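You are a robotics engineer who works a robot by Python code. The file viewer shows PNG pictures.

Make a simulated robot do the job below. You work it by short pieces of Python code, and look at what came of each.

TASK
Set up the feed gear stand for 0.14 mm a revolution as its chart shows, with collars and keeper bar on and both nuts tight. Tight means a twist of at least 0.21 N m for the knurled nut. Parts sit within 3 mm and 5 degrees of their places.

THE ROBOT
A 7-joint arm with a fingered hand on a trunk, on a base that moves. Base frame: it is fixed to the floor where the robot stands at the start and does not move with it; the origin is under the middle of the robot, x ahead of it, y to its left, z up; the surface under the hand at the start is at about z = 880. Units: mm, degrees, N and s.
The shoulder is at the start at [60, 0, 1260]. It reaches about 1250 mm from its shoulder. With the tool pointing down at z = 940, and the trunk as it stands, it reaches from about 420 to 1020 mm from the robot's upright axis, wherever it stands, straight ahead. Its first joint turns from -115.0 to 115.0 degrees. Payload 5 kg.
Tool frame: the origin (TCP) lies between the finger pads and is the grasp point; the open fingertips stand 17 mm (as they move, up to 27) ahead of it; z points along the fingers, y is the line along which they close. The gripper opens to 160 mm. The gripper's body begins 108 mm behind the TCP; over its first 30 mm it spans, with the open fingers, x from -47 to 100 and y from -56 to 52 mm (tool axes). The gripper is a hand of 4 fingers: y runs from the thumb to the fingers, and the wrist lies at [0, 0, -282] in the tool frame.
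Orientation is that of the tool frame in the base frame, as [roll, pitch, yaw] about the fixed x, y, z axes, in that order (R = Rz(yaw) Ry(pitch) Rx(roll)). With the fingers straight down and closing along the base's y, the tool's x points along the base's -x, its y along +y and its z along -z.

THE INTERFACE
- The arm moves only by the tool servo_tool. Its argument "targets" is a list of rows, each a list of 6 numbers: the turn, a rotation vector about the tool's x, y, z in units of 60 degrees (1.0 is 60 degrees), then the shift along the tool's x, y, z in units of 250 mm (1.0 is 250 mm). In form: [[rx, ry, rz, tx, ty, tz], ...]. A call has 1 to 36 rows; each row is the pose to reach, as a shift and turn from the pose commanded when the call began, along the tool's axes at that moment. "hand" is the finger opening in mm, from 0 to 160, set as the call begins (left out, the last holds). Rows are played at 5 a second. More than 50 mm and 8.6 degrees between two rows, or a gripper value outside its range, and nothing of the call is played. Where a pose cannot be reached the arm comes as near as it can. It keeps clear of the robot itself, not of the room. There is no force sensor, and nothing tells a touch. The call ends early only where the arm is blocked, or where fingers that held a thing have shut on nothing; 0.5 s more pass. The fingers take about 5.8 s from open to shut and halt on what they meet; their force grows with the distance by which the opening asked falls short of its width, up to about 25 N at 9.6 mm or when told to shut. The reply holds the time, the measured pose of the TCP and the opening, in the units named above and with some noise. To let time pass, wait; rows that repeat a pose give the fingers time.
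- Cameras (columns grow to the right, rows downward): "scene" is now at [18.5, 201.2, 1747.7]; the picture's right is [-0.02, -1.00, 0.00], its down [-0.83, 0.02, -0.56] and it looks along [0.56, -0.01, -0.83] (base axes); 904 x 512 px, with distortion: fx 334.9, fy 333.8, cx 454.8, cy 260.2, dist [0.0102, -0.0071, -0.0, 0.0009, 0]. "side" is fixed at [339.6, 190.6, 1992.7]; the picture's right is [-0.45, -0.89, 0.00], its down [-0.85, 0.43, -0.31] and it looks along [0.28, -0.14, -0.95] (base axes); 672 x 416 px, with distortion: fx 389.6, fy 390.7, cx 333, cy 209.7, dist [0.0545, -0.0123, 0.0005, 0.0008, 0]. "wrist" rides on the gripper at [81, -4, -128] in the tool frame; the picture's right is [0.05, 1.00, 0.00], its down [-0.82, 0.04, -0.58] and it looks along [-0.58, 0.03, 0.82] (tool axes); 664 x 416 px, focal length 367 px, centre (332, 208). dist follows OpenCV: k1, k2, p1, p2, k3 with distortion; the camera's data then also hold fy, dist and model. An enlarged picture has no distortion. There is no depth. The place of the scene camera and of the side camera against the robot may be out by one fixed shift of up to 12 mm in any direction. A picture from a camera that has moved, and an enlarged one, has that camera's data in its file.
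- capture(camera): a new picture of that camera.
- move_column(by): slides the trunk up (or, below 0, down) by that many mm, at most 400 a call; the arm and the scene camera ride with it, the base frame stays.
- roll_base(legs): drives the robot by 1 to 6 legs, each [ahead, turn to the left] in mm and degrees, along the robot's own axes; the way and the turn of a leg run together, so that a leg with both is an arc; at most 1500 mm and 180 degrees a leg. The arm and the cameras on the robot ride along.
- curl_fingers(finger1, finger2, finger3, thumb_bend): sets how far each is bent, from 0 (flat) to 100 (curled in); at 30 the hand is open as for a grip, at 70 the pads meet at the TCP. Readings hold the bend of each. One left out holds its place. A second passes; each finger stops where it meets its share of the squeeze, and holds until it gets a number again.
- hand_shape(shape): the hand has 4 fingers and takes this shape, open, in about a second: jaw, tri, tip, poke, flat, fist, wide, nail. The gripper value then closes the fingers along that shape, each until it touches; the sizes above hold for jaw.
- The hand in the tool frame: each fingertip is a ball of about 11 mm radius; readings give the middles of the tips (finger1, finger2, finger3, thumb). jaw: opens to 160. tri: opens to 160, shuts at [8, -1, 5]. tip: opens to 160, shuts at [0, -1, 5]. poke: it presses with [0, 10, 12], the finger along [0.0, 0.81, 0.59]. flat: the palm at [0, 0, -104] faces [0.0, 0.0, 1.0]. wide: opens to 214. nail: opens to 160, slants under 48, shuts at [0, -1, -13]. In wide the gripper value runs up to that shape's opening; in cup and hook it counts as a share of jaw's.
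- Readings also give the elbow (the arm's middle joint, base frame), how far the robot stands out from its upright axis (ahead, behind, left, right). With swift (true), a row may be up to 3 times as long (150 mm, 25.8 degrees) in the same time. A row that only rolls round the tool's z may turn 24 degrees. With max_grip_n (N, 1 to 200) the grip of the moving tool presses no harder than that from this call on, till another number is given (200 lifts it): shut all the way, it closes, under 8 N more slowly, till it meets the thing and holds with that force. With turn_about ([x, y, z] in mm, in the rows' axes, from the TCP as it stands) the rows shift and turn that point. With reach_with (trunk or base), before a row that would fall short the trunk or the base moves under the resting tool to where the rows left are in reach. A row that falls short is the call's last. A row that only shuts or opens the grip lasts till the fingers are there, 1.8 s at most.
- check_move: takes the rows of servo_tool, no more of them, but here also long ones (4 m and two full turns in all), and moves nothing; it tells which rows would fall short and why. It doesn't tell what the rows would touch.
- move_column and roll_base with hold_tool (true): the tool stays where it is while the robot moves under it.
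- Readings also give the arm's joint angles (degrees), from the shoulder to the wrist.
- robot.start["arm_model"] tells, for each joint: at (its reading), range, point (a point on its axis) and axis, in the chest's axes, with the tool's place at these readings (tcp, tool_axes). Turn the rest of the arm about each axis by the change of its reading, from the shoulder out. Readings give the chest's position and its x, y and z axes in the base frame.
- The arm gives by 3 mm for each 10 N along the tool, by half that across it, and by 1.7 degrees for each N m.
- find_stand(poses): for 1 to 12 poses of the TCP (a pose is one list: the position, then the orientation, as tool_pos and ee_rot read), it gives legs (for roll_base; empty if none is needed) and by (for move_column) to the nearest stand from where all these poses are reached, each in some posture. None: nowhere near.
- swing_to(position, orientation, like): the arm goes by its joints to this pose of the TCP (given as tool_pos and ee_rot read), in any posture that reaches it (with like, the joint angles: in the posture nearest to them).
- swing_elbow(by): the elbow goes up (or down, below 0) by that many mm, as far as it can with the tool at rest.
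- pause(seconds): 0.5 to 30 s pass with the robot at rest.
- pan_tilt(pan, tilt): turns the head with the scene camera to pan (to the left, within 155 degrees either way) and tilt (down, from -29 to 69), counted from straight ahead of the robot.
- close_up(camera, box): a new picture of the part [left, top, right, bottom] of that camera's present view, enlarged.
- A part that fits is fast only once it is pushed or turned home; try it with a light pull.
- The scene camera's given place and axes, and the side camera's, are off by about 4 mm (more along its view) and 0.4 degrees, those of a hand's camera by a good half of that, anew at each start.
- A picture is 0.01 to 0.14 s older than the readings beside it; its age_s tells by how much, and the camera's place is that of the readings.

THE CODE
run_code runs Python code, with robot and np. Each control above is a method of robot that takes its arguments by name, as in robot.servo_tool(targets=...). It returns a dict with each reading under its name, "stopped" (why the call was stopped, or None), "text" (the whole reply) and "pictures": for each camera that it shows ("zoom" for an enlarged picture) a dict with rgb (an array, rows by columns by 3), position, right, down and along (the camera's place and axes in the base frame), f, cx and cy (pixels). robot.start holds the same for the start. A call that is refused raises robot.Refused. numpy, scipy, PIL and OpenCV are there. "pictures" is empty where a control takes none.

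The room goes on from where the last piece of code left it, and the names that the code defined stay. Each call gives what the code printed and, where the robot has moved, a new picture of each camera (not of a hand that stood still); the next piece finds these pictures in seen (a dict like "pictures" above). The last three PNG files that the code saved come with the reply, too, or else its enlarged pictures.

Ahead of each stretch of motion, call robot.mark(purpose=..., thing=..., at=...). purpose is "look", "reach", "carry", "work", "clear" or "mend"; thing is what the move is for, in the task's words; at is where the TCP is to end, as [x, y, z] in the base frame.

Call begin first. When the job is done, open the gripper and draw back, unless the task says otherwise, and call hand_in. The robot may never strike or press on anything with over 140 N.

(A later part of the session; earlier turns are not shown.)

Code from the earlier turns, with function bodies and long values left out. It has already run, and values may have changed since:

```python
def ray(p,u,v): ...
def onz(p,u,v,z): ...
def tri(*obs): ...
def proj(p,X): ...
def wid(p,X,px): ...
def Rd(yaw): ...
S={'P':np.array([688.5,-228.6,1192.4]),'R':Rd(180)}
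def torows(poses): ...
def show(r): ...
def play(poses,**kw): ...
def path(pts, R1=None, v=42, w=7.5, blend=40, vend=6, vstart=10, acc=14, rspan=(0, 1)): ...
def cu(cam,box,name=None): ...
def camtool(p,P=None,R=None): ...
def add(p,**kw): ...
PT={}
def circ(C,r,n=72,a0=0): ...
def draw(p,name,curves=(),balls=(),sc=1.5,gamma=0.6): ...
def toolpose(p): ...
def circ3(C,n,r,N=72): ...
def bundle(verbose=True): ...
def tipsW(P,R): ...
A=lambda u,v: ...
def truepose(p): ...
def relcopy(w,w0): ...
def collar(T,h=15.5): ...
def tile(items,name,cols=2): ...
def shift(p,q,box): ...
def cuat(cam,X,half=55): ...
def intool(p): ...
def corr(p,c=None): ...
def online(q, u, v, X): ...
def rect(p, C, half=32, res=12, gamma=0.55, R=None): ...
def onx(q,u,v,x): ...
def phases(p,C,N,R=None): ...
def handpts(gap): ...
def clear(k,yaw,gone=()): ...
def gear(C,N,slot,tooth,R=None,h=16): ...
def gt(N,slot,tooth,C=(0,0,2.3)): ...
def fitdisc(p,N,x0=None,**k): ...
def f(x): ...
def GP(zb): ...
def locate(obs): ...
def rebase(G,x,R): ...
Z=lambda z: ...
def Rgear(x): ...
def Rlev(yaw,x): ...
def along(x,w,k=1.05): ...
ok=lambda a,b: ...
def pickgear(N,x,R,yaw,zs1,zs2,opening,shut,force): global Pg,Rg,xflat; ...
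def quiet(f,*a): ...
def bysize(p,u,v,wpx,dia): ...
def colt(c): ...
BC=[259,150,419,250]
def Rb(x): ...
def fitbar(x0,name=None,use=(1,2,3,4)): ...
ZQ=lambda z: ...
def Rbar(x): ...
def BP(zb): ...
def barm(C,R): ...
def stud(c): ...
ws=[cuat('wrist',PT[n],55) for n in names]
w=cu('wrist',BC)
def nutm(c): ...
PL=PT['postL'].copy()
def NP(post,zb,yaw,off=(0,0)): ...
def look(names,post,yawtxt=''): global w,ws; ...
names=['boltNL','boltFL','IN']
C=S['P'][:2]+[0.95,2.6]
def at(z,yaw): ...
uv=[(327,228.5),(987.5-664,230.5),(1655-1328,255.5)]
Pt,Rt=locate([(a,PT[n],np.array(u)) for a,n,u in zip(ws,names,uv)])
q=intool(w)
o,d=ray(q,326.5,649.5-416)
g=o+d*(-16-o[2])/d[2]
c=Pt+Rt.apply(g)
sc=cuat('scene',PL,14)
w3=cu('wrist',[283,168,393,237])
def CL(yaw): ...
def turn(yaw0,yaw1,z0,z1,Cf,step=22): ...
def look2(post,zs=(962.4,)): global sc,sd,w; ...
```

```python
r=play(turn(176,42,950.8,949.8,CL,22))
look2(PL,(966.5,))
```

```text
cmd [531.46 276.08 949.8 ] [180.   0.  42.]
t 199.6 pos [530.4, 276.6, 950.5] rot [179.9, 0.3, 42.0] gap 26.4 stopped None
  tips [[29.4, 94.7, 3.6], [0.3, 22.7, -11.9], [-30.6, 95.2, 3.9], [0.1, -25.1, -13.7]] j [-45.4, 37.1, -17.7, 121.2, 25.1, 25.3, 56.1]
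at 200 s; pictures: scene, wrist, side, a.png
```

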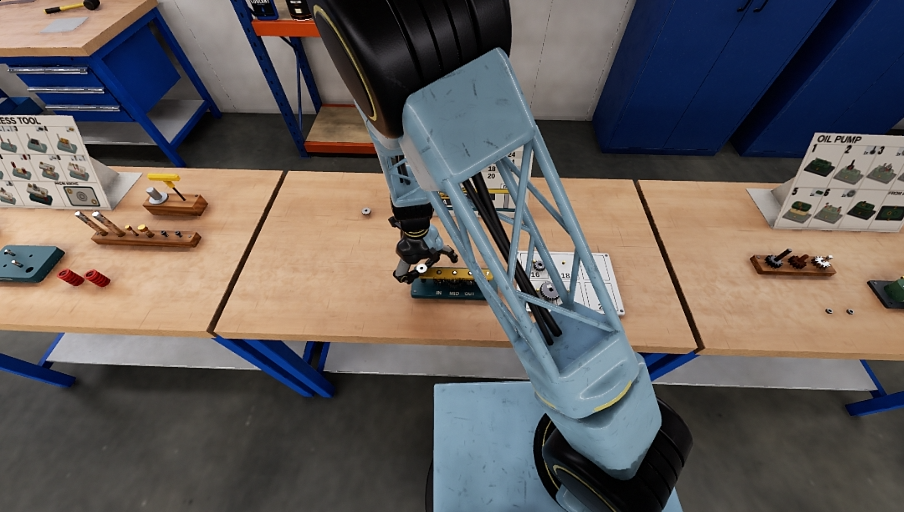

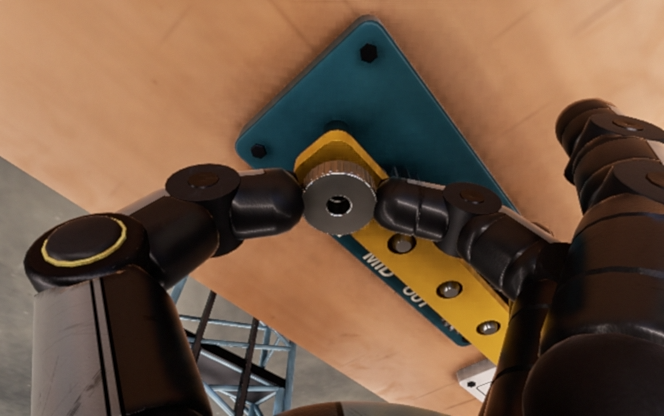

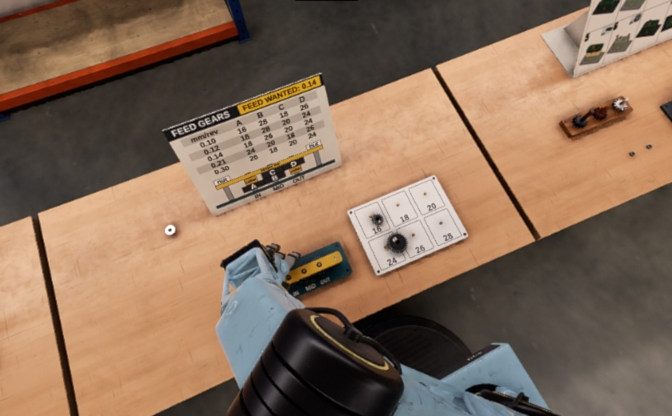

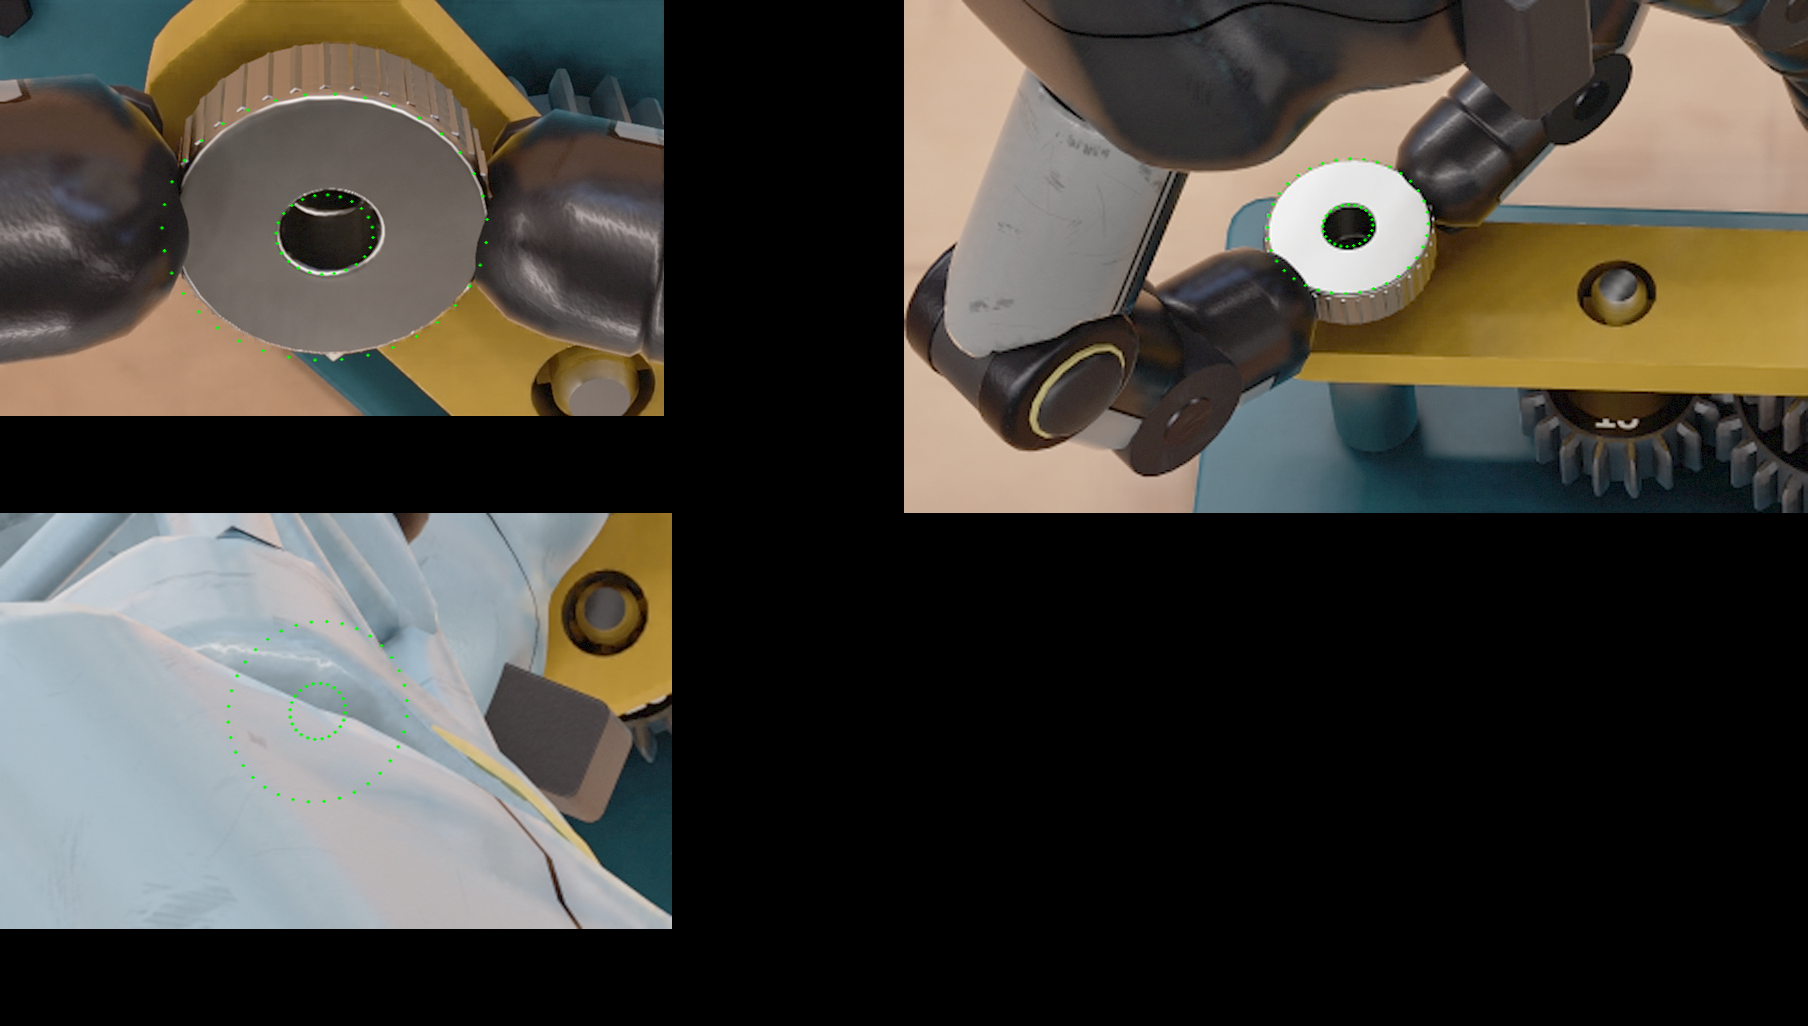

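```python
def nutz(post,z0,cam='scene'):
    zs=[]
    for k in range(2):
        p=cuat(cam,post,14);q=corr(p);u,v=proj(q,np.array([post[0],post[1],z0]));s_=q['f']/((post-q['position'])@q['along'])
        g=p['rgb'].mean(2);yy,xx=np.mgrid[:g.shape[0],:g.shape[1]]+0.5
        m=((xx-u)**2+((yy-v)/0.85)**2)<(7*s_)**2
        ring=m&(((xx-u)**2+((yy-v)/0.85)**2)>(6.3*s_)**2);hi=np.median(g[ring])
        from scipy.ndimage import binary_fill_holes
        d=binary_fill_holes(m&(g<hi*0.55));cu_,cv_=xx[d].mean(),yy[d].mean()
        zz=np.linspace(955,972,341);uv=proj(q,np.c_[np.full(341,post[0]),np.full(341,post[1]),zz]);i=np.argmin(abs(uv[:,1]-cv_))
        zs.append((zz[i],(cu_-uv[i,0])/s_,np.sqrt(d.sum()/0.84/np.pi)/s_))
    print('nut top z, side, r',np.round(zs,2));return np.mean([a[0] for a in zs])
zt=nutz(PL,966.3)
def opn(h=38):
    r=play([(S['P'],S['R'])],hand=h)
    if r['finger_gap']<33: r=play([(S['P'],S['R'])]*2)
    return r
r=opn()
if r['finger_gap']>=33:
    r=play(turn(42,308,949.8,950.2,CL,23.5))
    look2(PL,(966.2,))
```

```text
nut top z, side, r [[965.95   0.31   5.04]
 [965.95   0.31   5.04]]
cmd [531.46 276.08 949.8 ] [180.   0.  42.]
t 201.1 pos [530.5, 276.8, 950.4] rot [179.8, 0.2, 42.3] gap 37.4 stopped None
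  tips [[29.5, 117.6, -8.8], [-0.4, 28.9, -11.8], [-30.1, 117.1, -8.3], [-0.5, -31.8, -14.5]] j [-45.4, 37.1, -17.7, 121.2, 25.0, 25.3, 56.0]
cmd [531.79 277.03 950.2 ] [180.   0. -52.]
t 204.2 pos [530.6, 278.3, 950.9] rot [179.8, -0.2, -51.6] gap 37.9 stopped None
  tips [[30.6, 125.1, -15.0], [-0.4, 28.9, -11.8], [-29.5, 123.0, -13.3], [-0.5, -31.8, -14.5]] j [4.9, 45.4, 43.7, 121.0, -55.7, 36.8, -139.8]
at 204 s; pictures: scene, wrist, side, a.png
```

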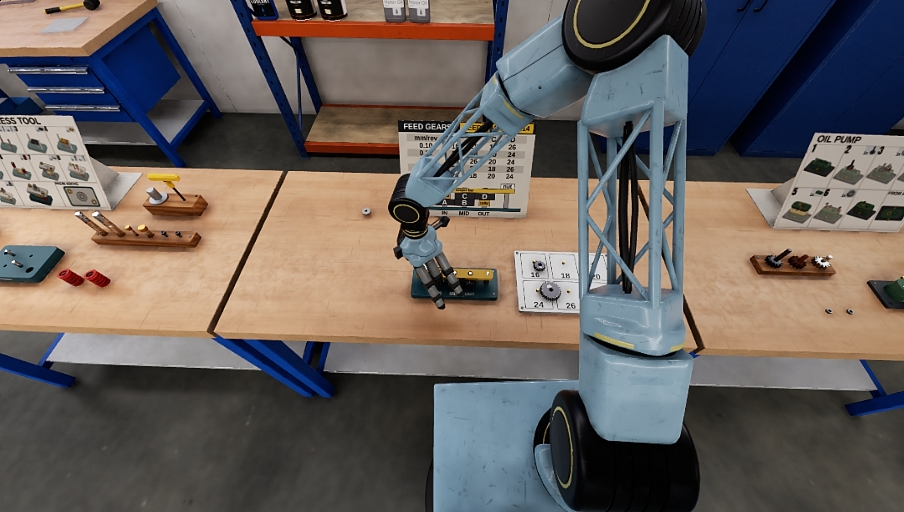

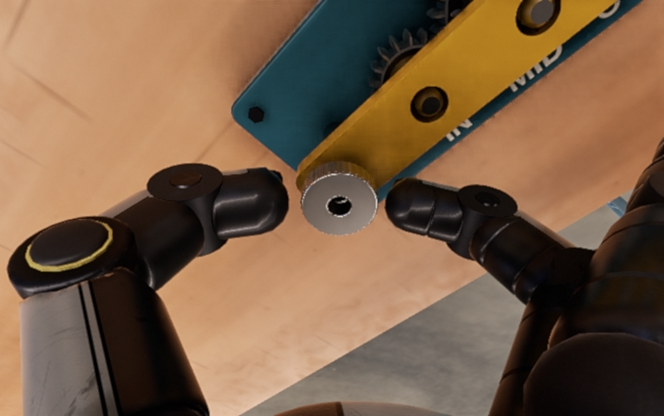

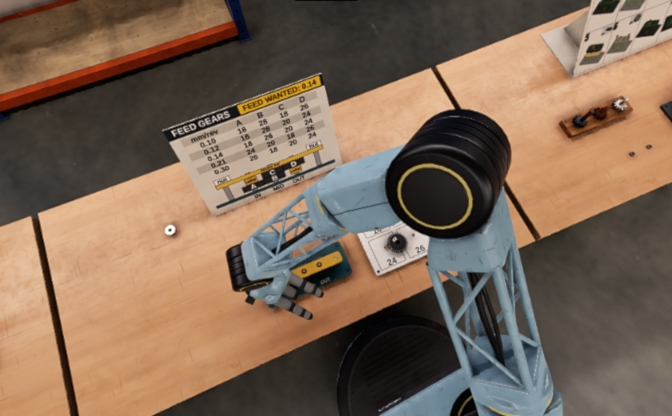

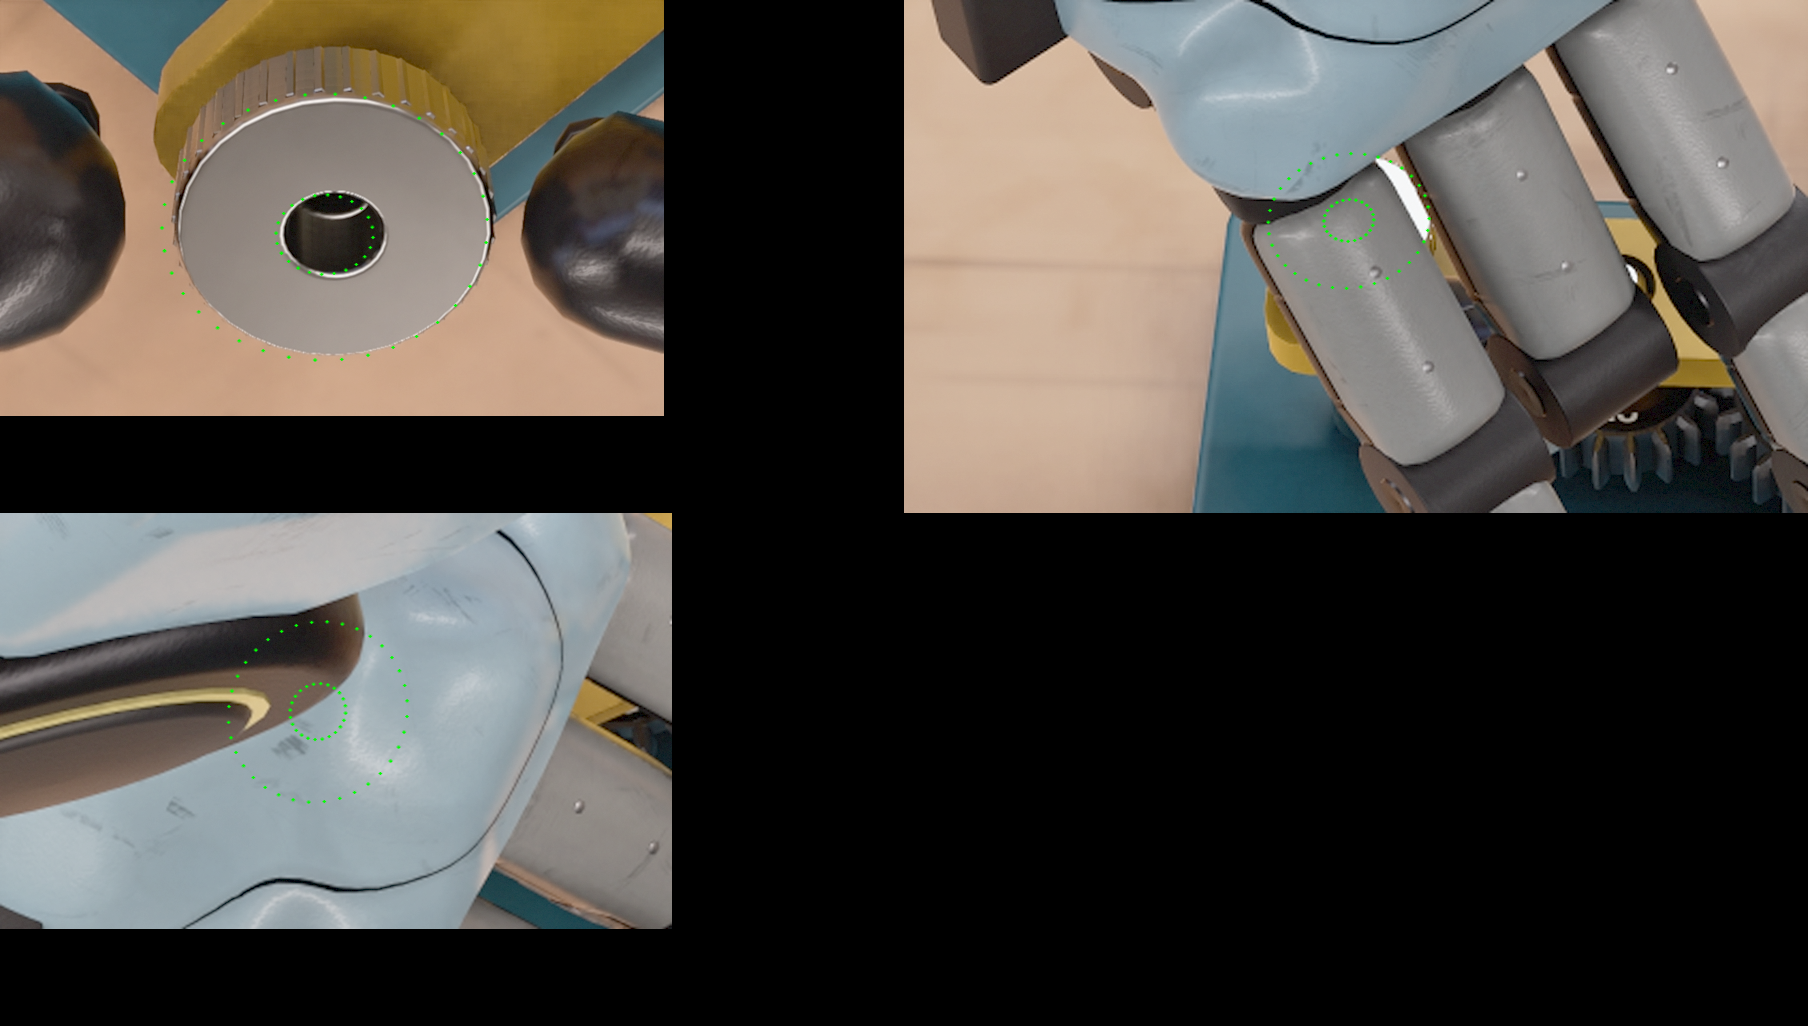

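```python
def cls(f=8,h=14):
    r=play([(S['P'],S['R'])],hand=h,max_grip_n=f)
    if r['finger_gap']>29.5: r=play([(S['P'],S['R'])]*2)
    return r
r=cls(8);wa=cu('wrist',BC)
r=play(turn(308,42,950.2,949.2,CL,23.5))
zt=nutz(PL,965)
look2(PL,(zt,));draw(intool(wa),'b.png',nutm([0,0,-16]),sc=1)
```

```text
cmd [531.79 277.03 950.2 ] [180.   0. -52.]
t 205.3 pos [531.9, 277.9, 950.5] rot [-180.0, -0.1, -51.9] gap 27.5 stopped None
  tips [[30.4, 115.2, -7.1], [0.2, 23.2, -13.7], [-29.6, 111.8, -3.7], [0.3, -26.1, -15.0]] j [4.8, 45.3, 43.6, 121.1, -55.7, 36.6, -139.4]
cmd [531.46 276.08 949.2 ] [180.   0.  42.]
t 208.3 pos [532.2, 277.6, 950.0] rot [180.0, 0.4, 41.9] gap 25.5 stopped None
  tips [[29.8, 94.0, 3.8], [-0.1, 23.4, -12.2], [-29.7, 102.3, 2.2], [0.3, -26.2, -14.0]] j [-45.0, 37.2, -17.4, 121.0, 24.8, 25.4, 56.4]
nut top z, side, r [[965.15  -0.03   5.04]
 [965.15  -0.03   5.04]]
at 208 s; pictures: scene, wrist, side, a.png, b.png
```

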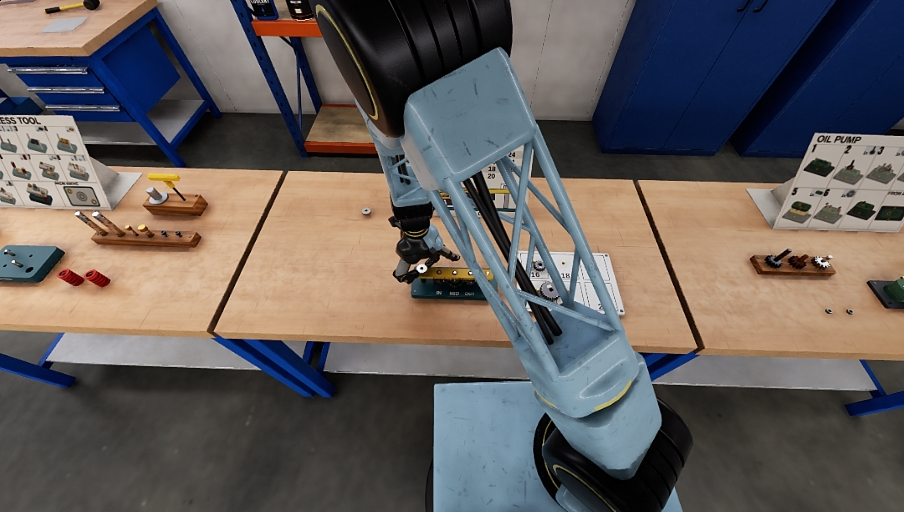

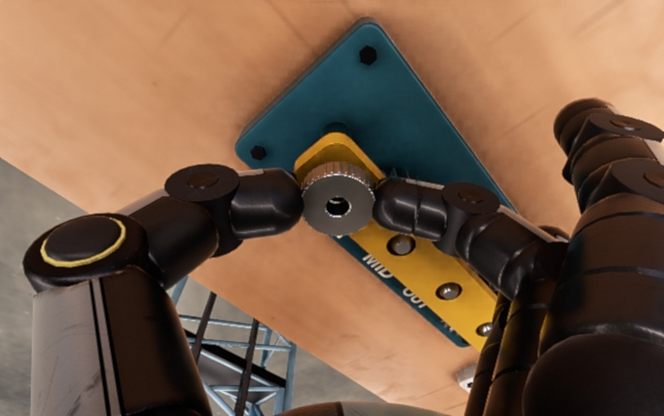

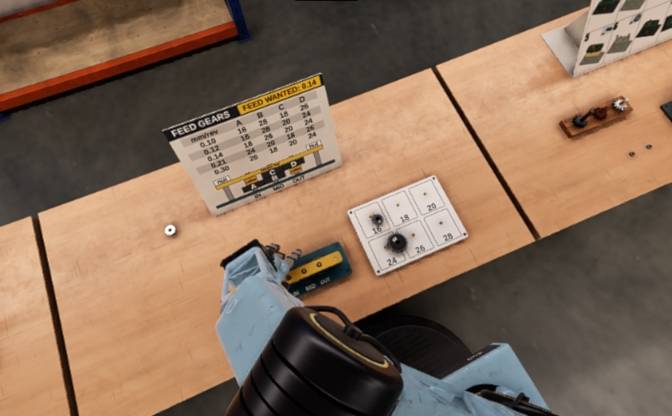

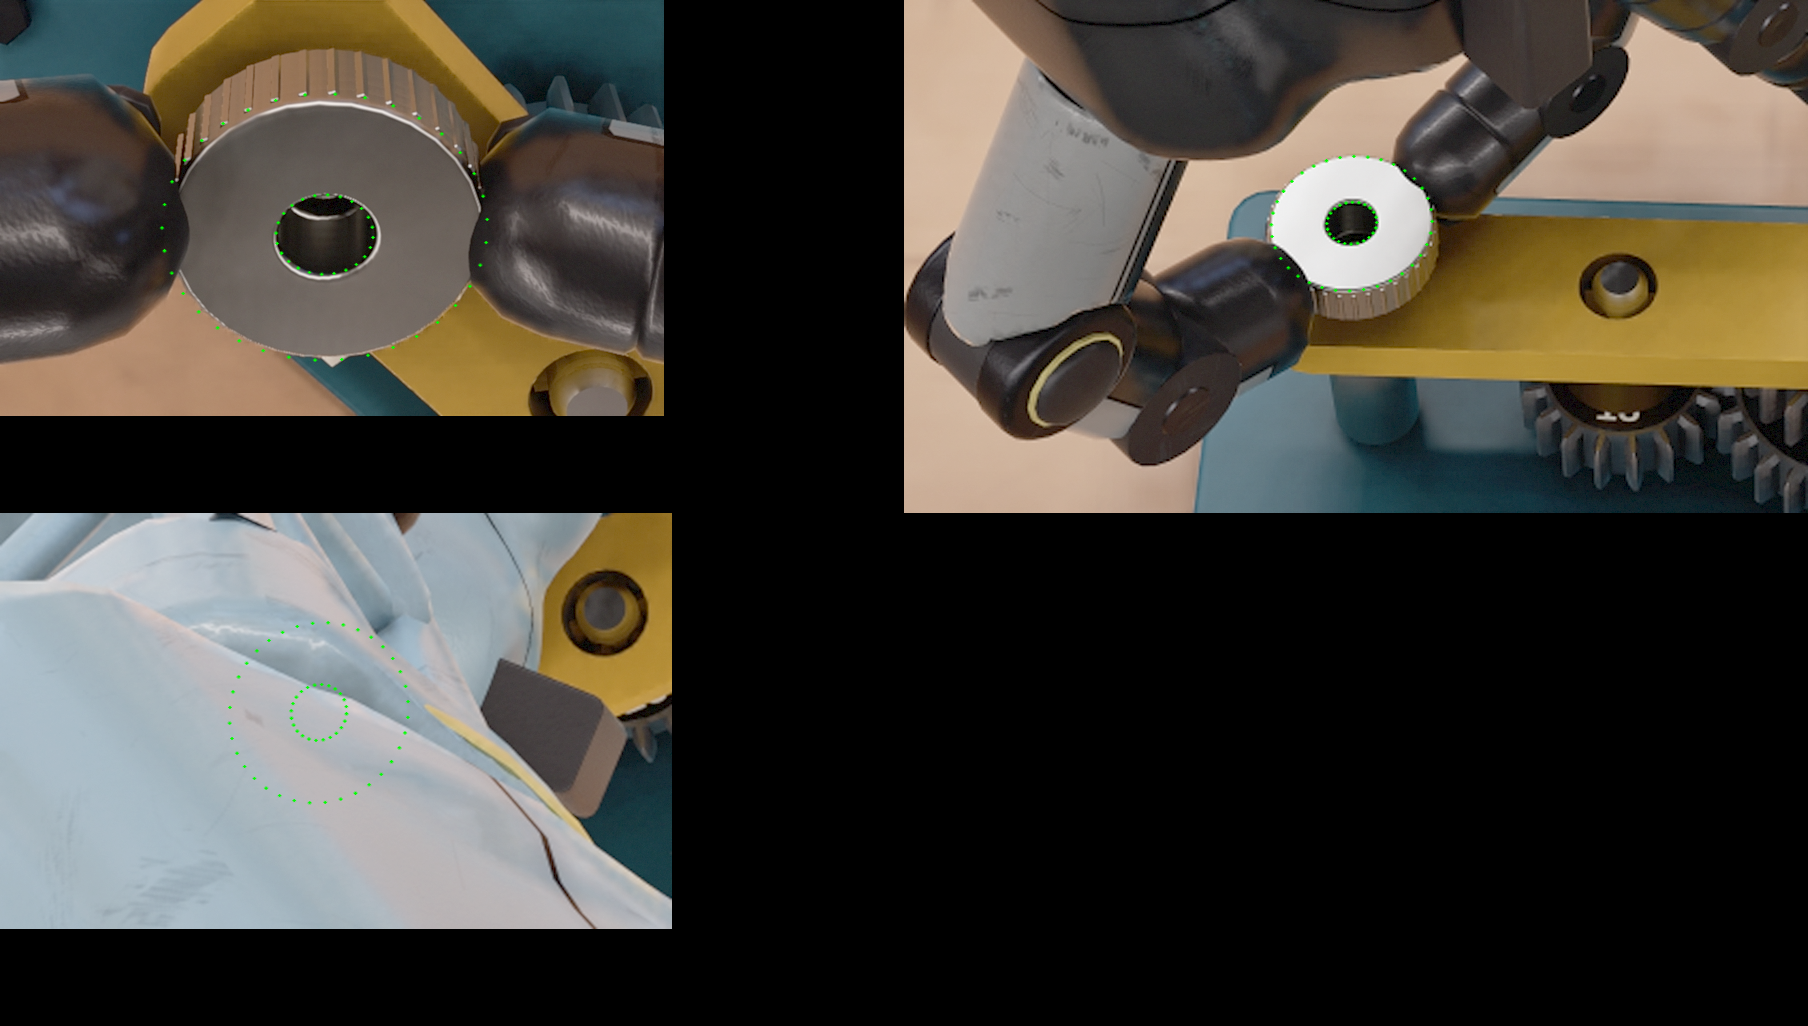

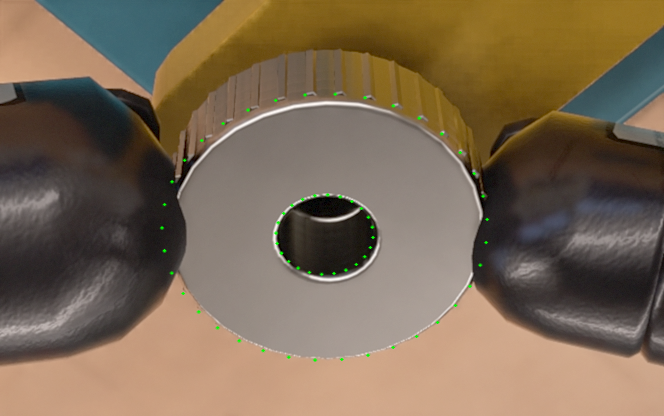

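```python
def stroke(post,ya,yb,za,zb,Cf,f=8):
    global wa
    r=opn()
    assert r['finger_gap']>=33
    y0=S['R'].as_euler('xyz',degrees=True)[2]
    while y0<yb-1: y0+=360
    r=play(turn(y0,ya,S['P'][2],za,Cf,23.5));assert not r['stopped']
    r=cls(f);wa=cu('wrist',BC)
    r=play(turn(ya,yb,za,zb,Cf,23.5));assert not r['stopped']
stroke(PL,308,42,949.5,948.6,CL);zt=nutz(PL,964.2)
stroke(PL,308,42,948.9,948.1,CL);zt=nutz(PL,963.3)
look2(PL,(zt,));draw(intool(wa),'b.png',nutm([0,0,-16]),sc=1)
```

```text
cmd [531.46 276.08 949.2 ] [180.   0.  42.]
t 209.9 pos [532.2, 277.6, 950.0] rot [179.9, 0.3, 42.2] gap 38.0 stopped None
  tips [[30.4, 123.2, -13.4], [-0.3, 30.1, -12.1], [-30.0, 123.3, -12.8], [-0.3, -31.3, -13.8]] j [-45.0, 37.2, -17.3, 121.0, 24.6, 25.3, 56.2]
cmd [531.79 277.03 949.5 ] [180.   0. -52.]
t 213.0 pos [532.6, 277.2, 948.9] rot [-179.9, 0.0, -51.6] gap 38.3 stopped None
  tips [[29.3, 124.8, -14.9], [-0.3, 30.1, -12.1], [-30.3, 125.3, -15.1], [-0.3, -31.3, -13.8]] j [5.4, 45.7, 44.1, 121.2, -56.3, 36.8, -139.4]
cmd [531.79 277.03 949.5 ] [180.   0. -52.]
t 214.1 pos [531.1, 277.3, 948.1] rot [180.0, -0.1, -51.9] gap 26.6 stopped None
  tips [[29.1, 113.7, -7.2], [0.1, 23.0, -12.0], [-30.1, 115.1, -7.6], [-0.2, -25.3, -14.8]] j [5.3, 45.7, 44.0, 121.2, -56.4, 36.6, -139.1]
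cmd [531.46 276.08 948.6 ] [180.   0.  42.]
t 217.1 pos [531.9, 278.1, 947.7] rot [179.8, 0.1, 41.5] gap 25.1 stopped None
  tips [[30.1, 95.2, 5.6], [0.1, 23.0, -12.0], [-30.1, 94.6, 4.3], [0.2, -26.1, -14.1]] j [-44.7, 37.3, -17.0, 121.1, 24.5, 25.0, 57.0]
nut top z, side, r [[964.2    0.06   5.  ]
 [964.2    0.06   5.01]]
cmd [531.46 276.08 948.6 ] [180.   0.  42.]
t 218.8 pos [530.3, 276.5, 948.6] rot [179.8, 0.1, 42.3] gap 38.2 stopped None
  tips [[30.4, 120.3, -11.4], [0.1, 29.9, -12.5], [-29.6, 121.1, -11.0], [0.0, -32.2, -14.4]] j [-44.7, 37.3, -16.9, 121.2, 24.2, 24.9, 56.7]
cmd [531.79 277.03 948.9 ] [180.   0. -52.]
t 221.9 pos [531.0, 277.4, 949.7] rot [180.0, 0.0, -51.9] gap 38.2 stopped None
  tips [[30.1, 119.5, -10.3], [0.1, 29.9, -12.5], [-29.9, 125.0, -15.0], [0.0, -32.2, -14.4]] j [5.6, 45.9, 44.5, 121.1, -56.7, 37.1, -138.8]
cmd [531.79 277.03 948.9 ] [180.   0. -52.]
t 223.0 pos [530.5, 277.1, 949.4] rot [179.8, 0.0, -52.1] gap 27.2 stopped None
  tips [[29.8, 113.3, -5.2], [-0.2, 23.7, -11.7], [-29.8, 114.5, -7.4], [-0.2, -25.9, -15.5]] j [5.5, 45.9, 44.4, 121.2, -56.7, 37.0, -138.5]
cmd [531.46 276.08 948.1 ] [180.   0.  42.]
t 226.1 pos [530.7, 277.4, 948.2] rot [-179.7, -0.2, 41.5] gap 25.6 stopped None
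  tips [[29.8, 95.3, 5.2], [-0.2, 23.7, -11.7], [-29.3, 95.1, 4.1], [0.2, -25.3, -14.0]] j [-44.5, 37.1, -16.9, 121.4, 25.3, 24.8, 56.3]
nut top z, side, r [[963.05  -0.07   5.02]
 [963.05  -0.07   5.02]]
at 226 s; pictures: scene, wrist, side, a.png, b.png
```

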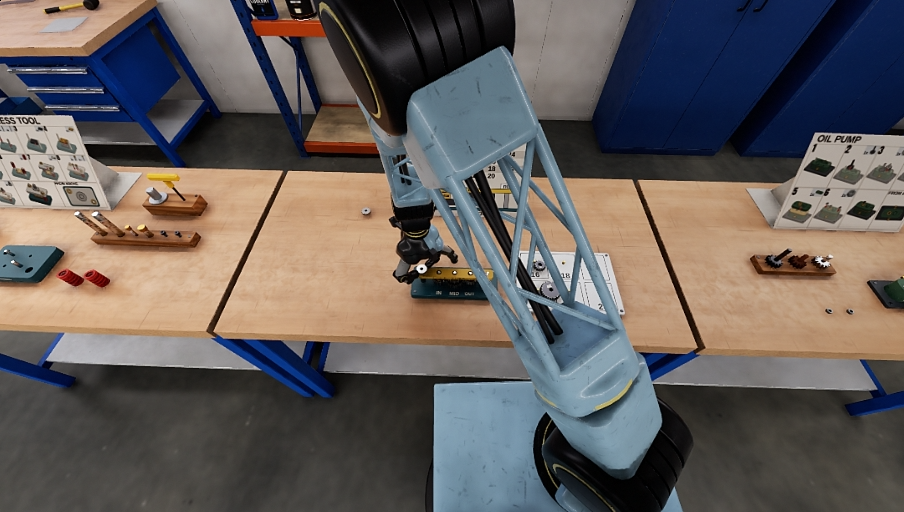

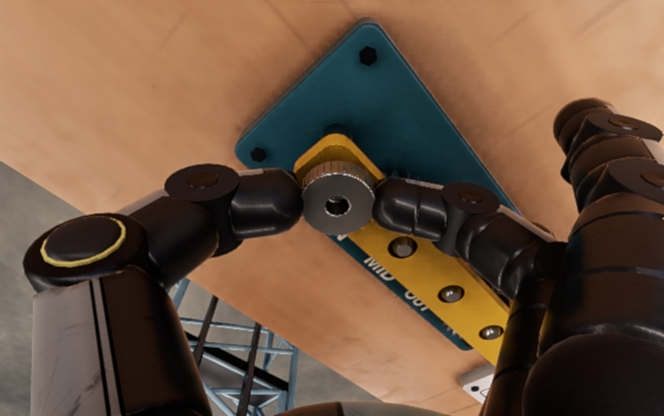

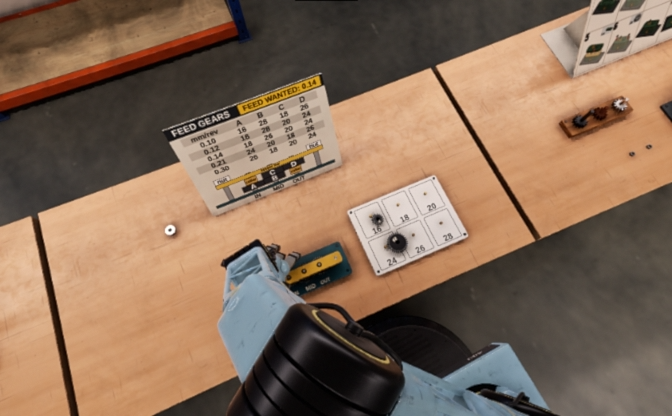

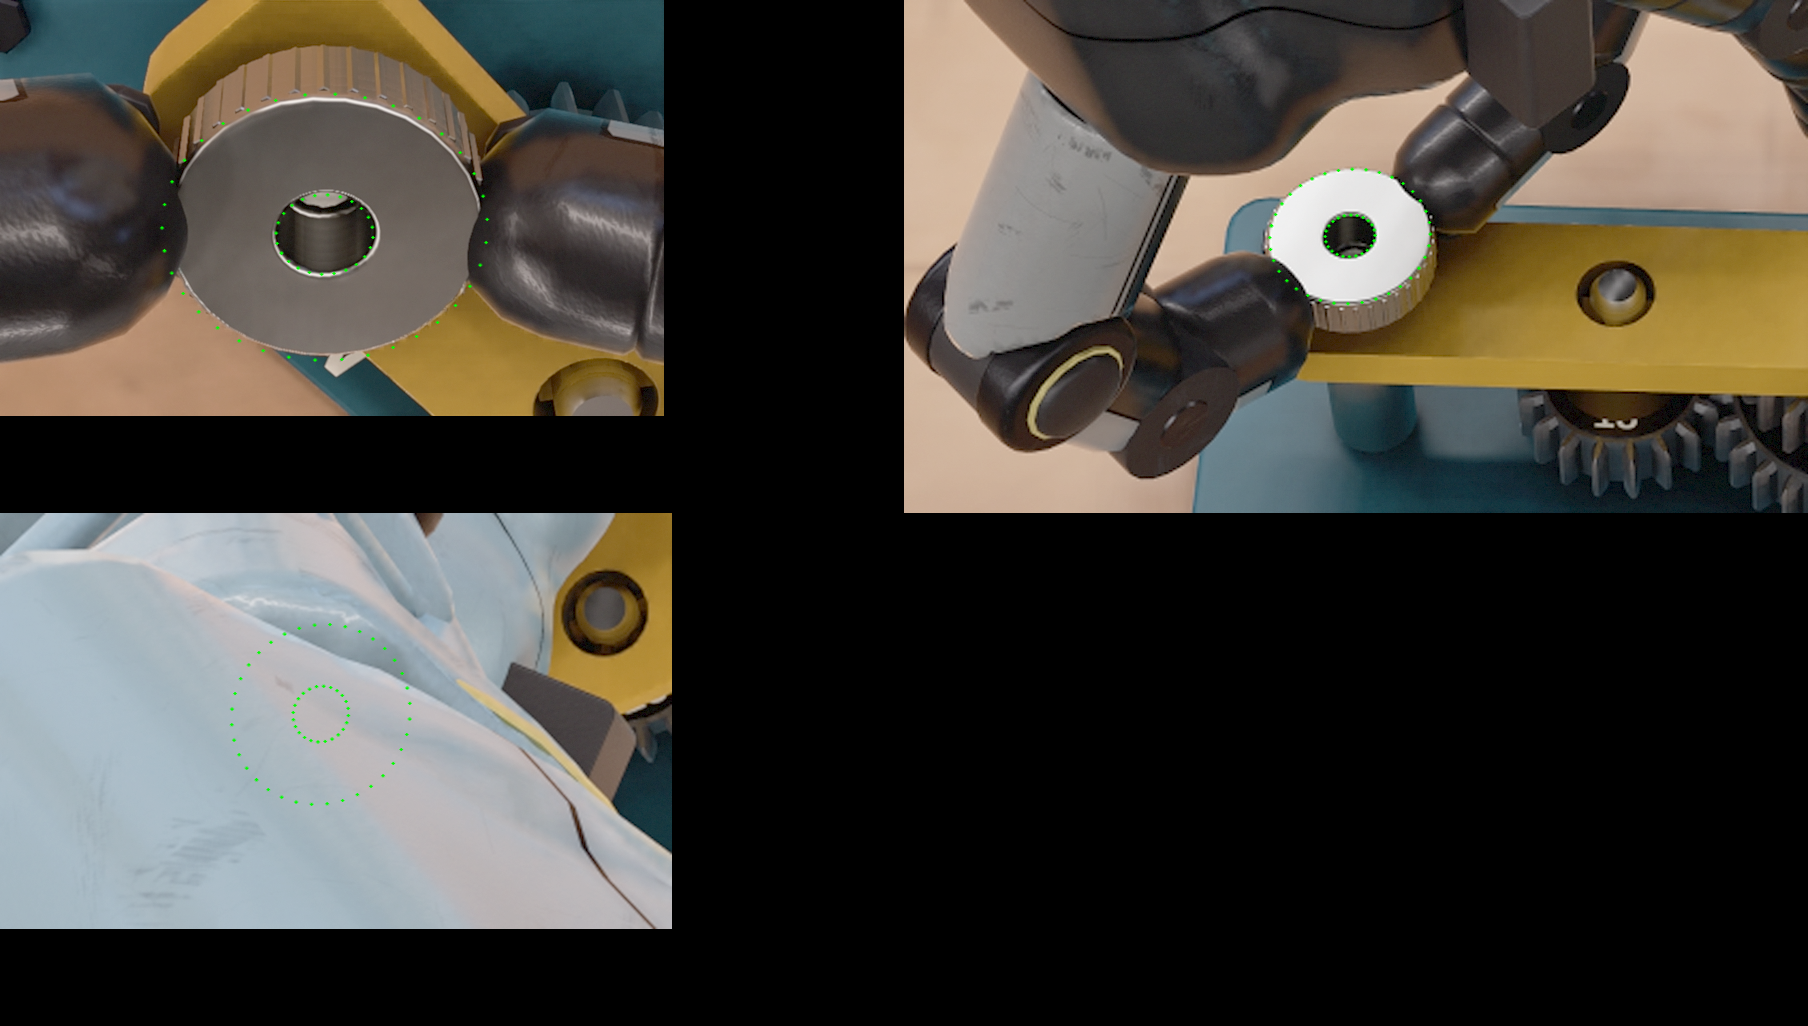

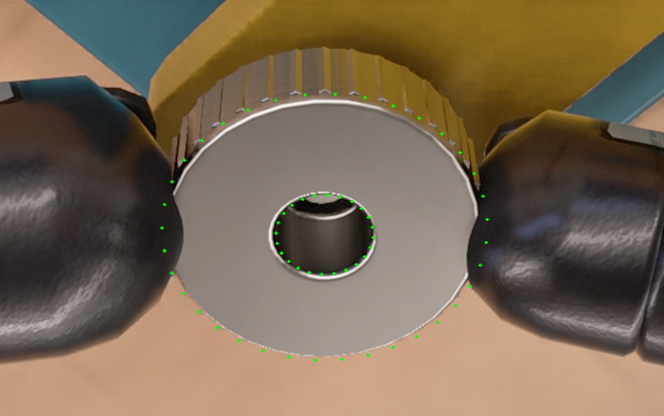

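```python
r=opn();assert r['finger_gap']>=33
r=play(turn(42,308,948.1,947.2,CL,23.5))
r=cls(22,10);wa=cu('wrist',BC)
r=play(turn(308,176,947.2,946.9,CL,18))
wb=cu('wrist',BC)
zt=nutz(PL,962.5)
sc=cuat('scene',PL,14)
tile([(intool(wa),nutm([0,0,-16]),()),(intool(wb),nutm([0,0,-16]),()),(sc,(),())],'a.png')
```

```text
cmd [531.46 276.08 948.1 ] [180.   0.  42.]
t 227.8 pos [530.3, 277.8, 948.4] rot [-179.9, -0.1, 41.9] gap 38.1 stopped None
  tips [[29.6, 124.5, -13.9], [-0.4, 29.7, -12.7], [-29.7, 123.7, -15.5], [0.1, -31.8, -13.6]] j [-44.6, 37.1, -16.9, 121.3, 25.0, 24.7, 56.1]
cmd [531.79 277.03 947.2 ] [180.   0. -52.]
t 230.9 pos [531.4, 277.9, 947.2] rot [-179.8, 0.1, -51.7] gap 38.2 stopped None
  tips [[30.4, 125.7, -15.9], [-0.4, 29.7, -12.7], [-30.7, 125.5, -14.8], [0.1, -31.8, -13.6]] j [5.3, 45.9, 44.0, 121.2, -56.6, 36.6, -139.1]
cmd [531.79 277.03 947.2 ] [180.   0. -52.]
t 232.2 pos [530.9, 277.4, 945.4] rot [180.0, 0.0, -52.0] gap 24.2 stopped None
  tips [[30.3, 112.1, -5.7], [-0.4, 21.7, -11.4], [-30.0, 111.8, -4.2], [-0.5, -24.7, -15.1]] j [5.2, 45.9, 43.9, 121.3, -56.6, 36.4, -138.7]
cmd [531.62 276.55 946.9 ] [180.   0. 176.]
t 234.4 pos [531.8, 277.8, 946.6] rot [179.7, 0.0, 175.7] gap 22.7 stopped None
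  tips [[30.5, 93.8, 4.9], [-0.4, 21.7, -11.4], [-29.6, 95.6, 4.7], [-0.1, -24.3, -14.6]] j [-18.2, 37.1, 14.4, 121.1, -21.1, 24.1, -36.4]
nut top z, side, r [[962.45  -0.88   5.37]
 [962.45  -0.88   5.37]]
at 234 s; pictures: scene, wrist, side, a.png
```

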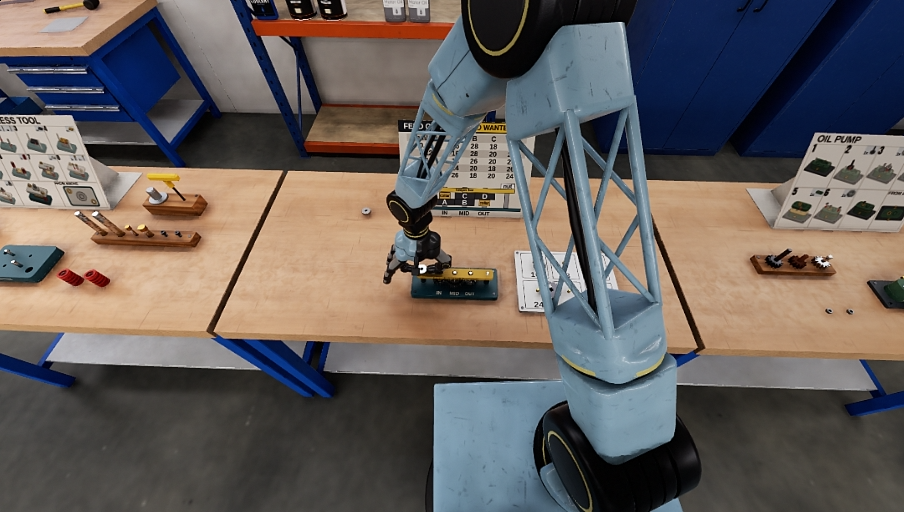

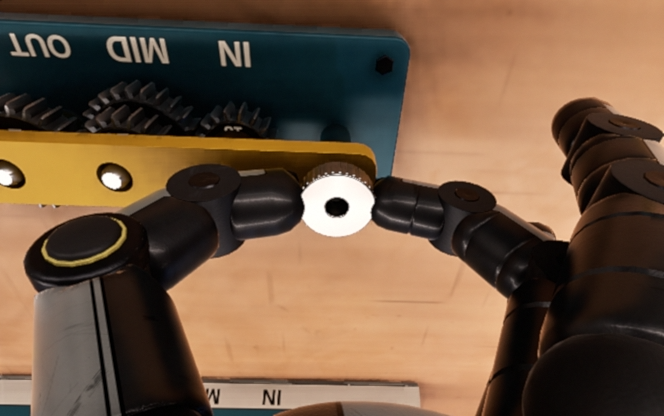

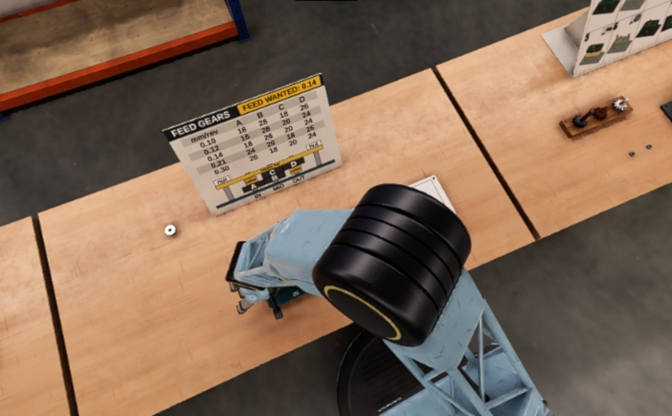

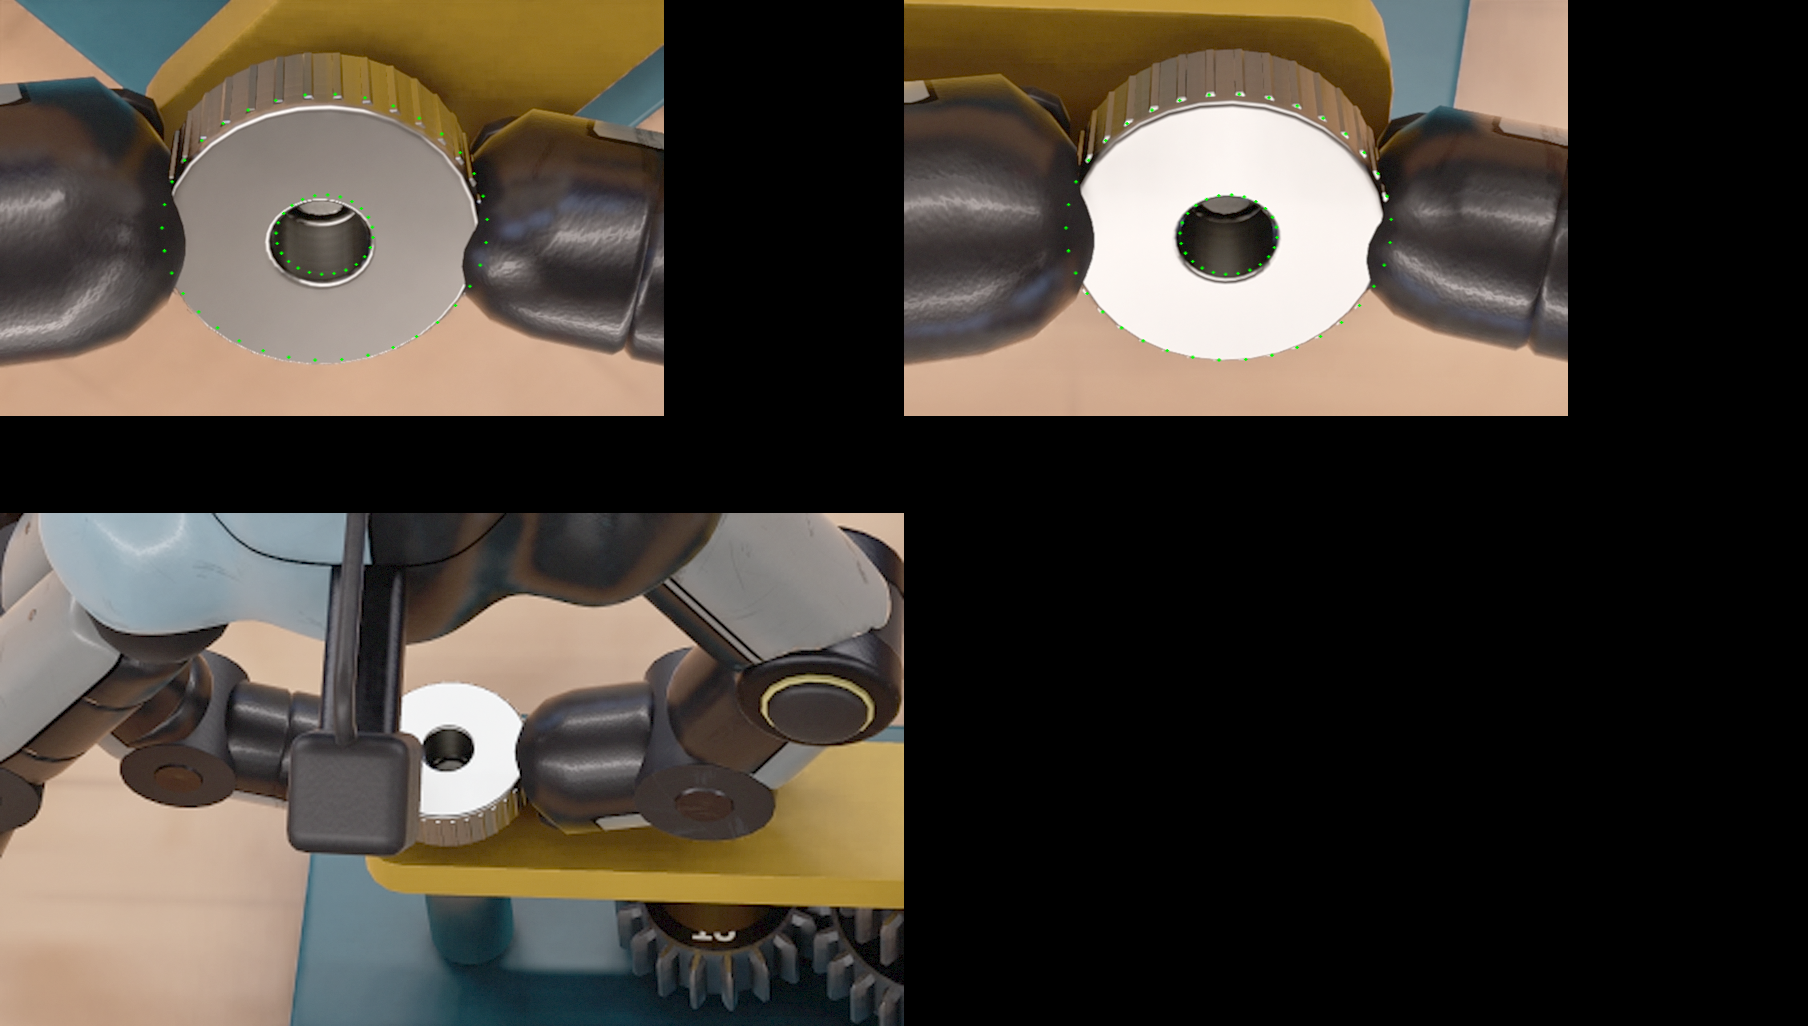

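```python
r=play(turn(176,111,946.9,946.7,CL,18));wc=cu('wrist',BC)
r=play(turn(111,44,946.7,946.6,CL,18));wd=cu('wrist',BC)
zt=nutz(PL,962.2)
sc=cuat('scene',PL,14)
tile([(intool(a),(),()) for a in(wa,wb,wc,wd)],'a.png');draw(sc,'b.png')
```

```text
cmd [531.42 275.96 946.7 ] [180.   0. 111.]
t 235.7 pos [531.7, 278.3, 946.1] rot [179.9, -0.3, 110.9] gap 23.0 stopped None
  tips [[30.5, 93.8, 4.9], [-0.4, 21.7, -11.4], [-29.6, 95.6, 4.7], [-0.1, -24.3, -14.6]] j [-30.6, 36.1, -0.4, 121.3, 1.2, 22.4, 8.2]
cmd [531.46 276.07 946.6 ] [180.   0.  44.]
t 237.1 pos [531.9, 276.9, 945.5] rot [-179.9, 0.1, 43.9] gap 22.7 stopped None
  tips [[30.5, 93.8, 4.9], [-0.4, 21.7, -11.4], [-29.6, 95.6, 4.7], [-0.1, -24.3, -14.6]] j [-43.9, 37.3, -16.1, 121.2, 24.0, 24.6, 54.9]
nut top z, side, r [[962.35   0.17   4.99]
 [962.35   0.17   4.99]]
at 237 s; pictures: scene, wrist, side, a.png, b.png
```

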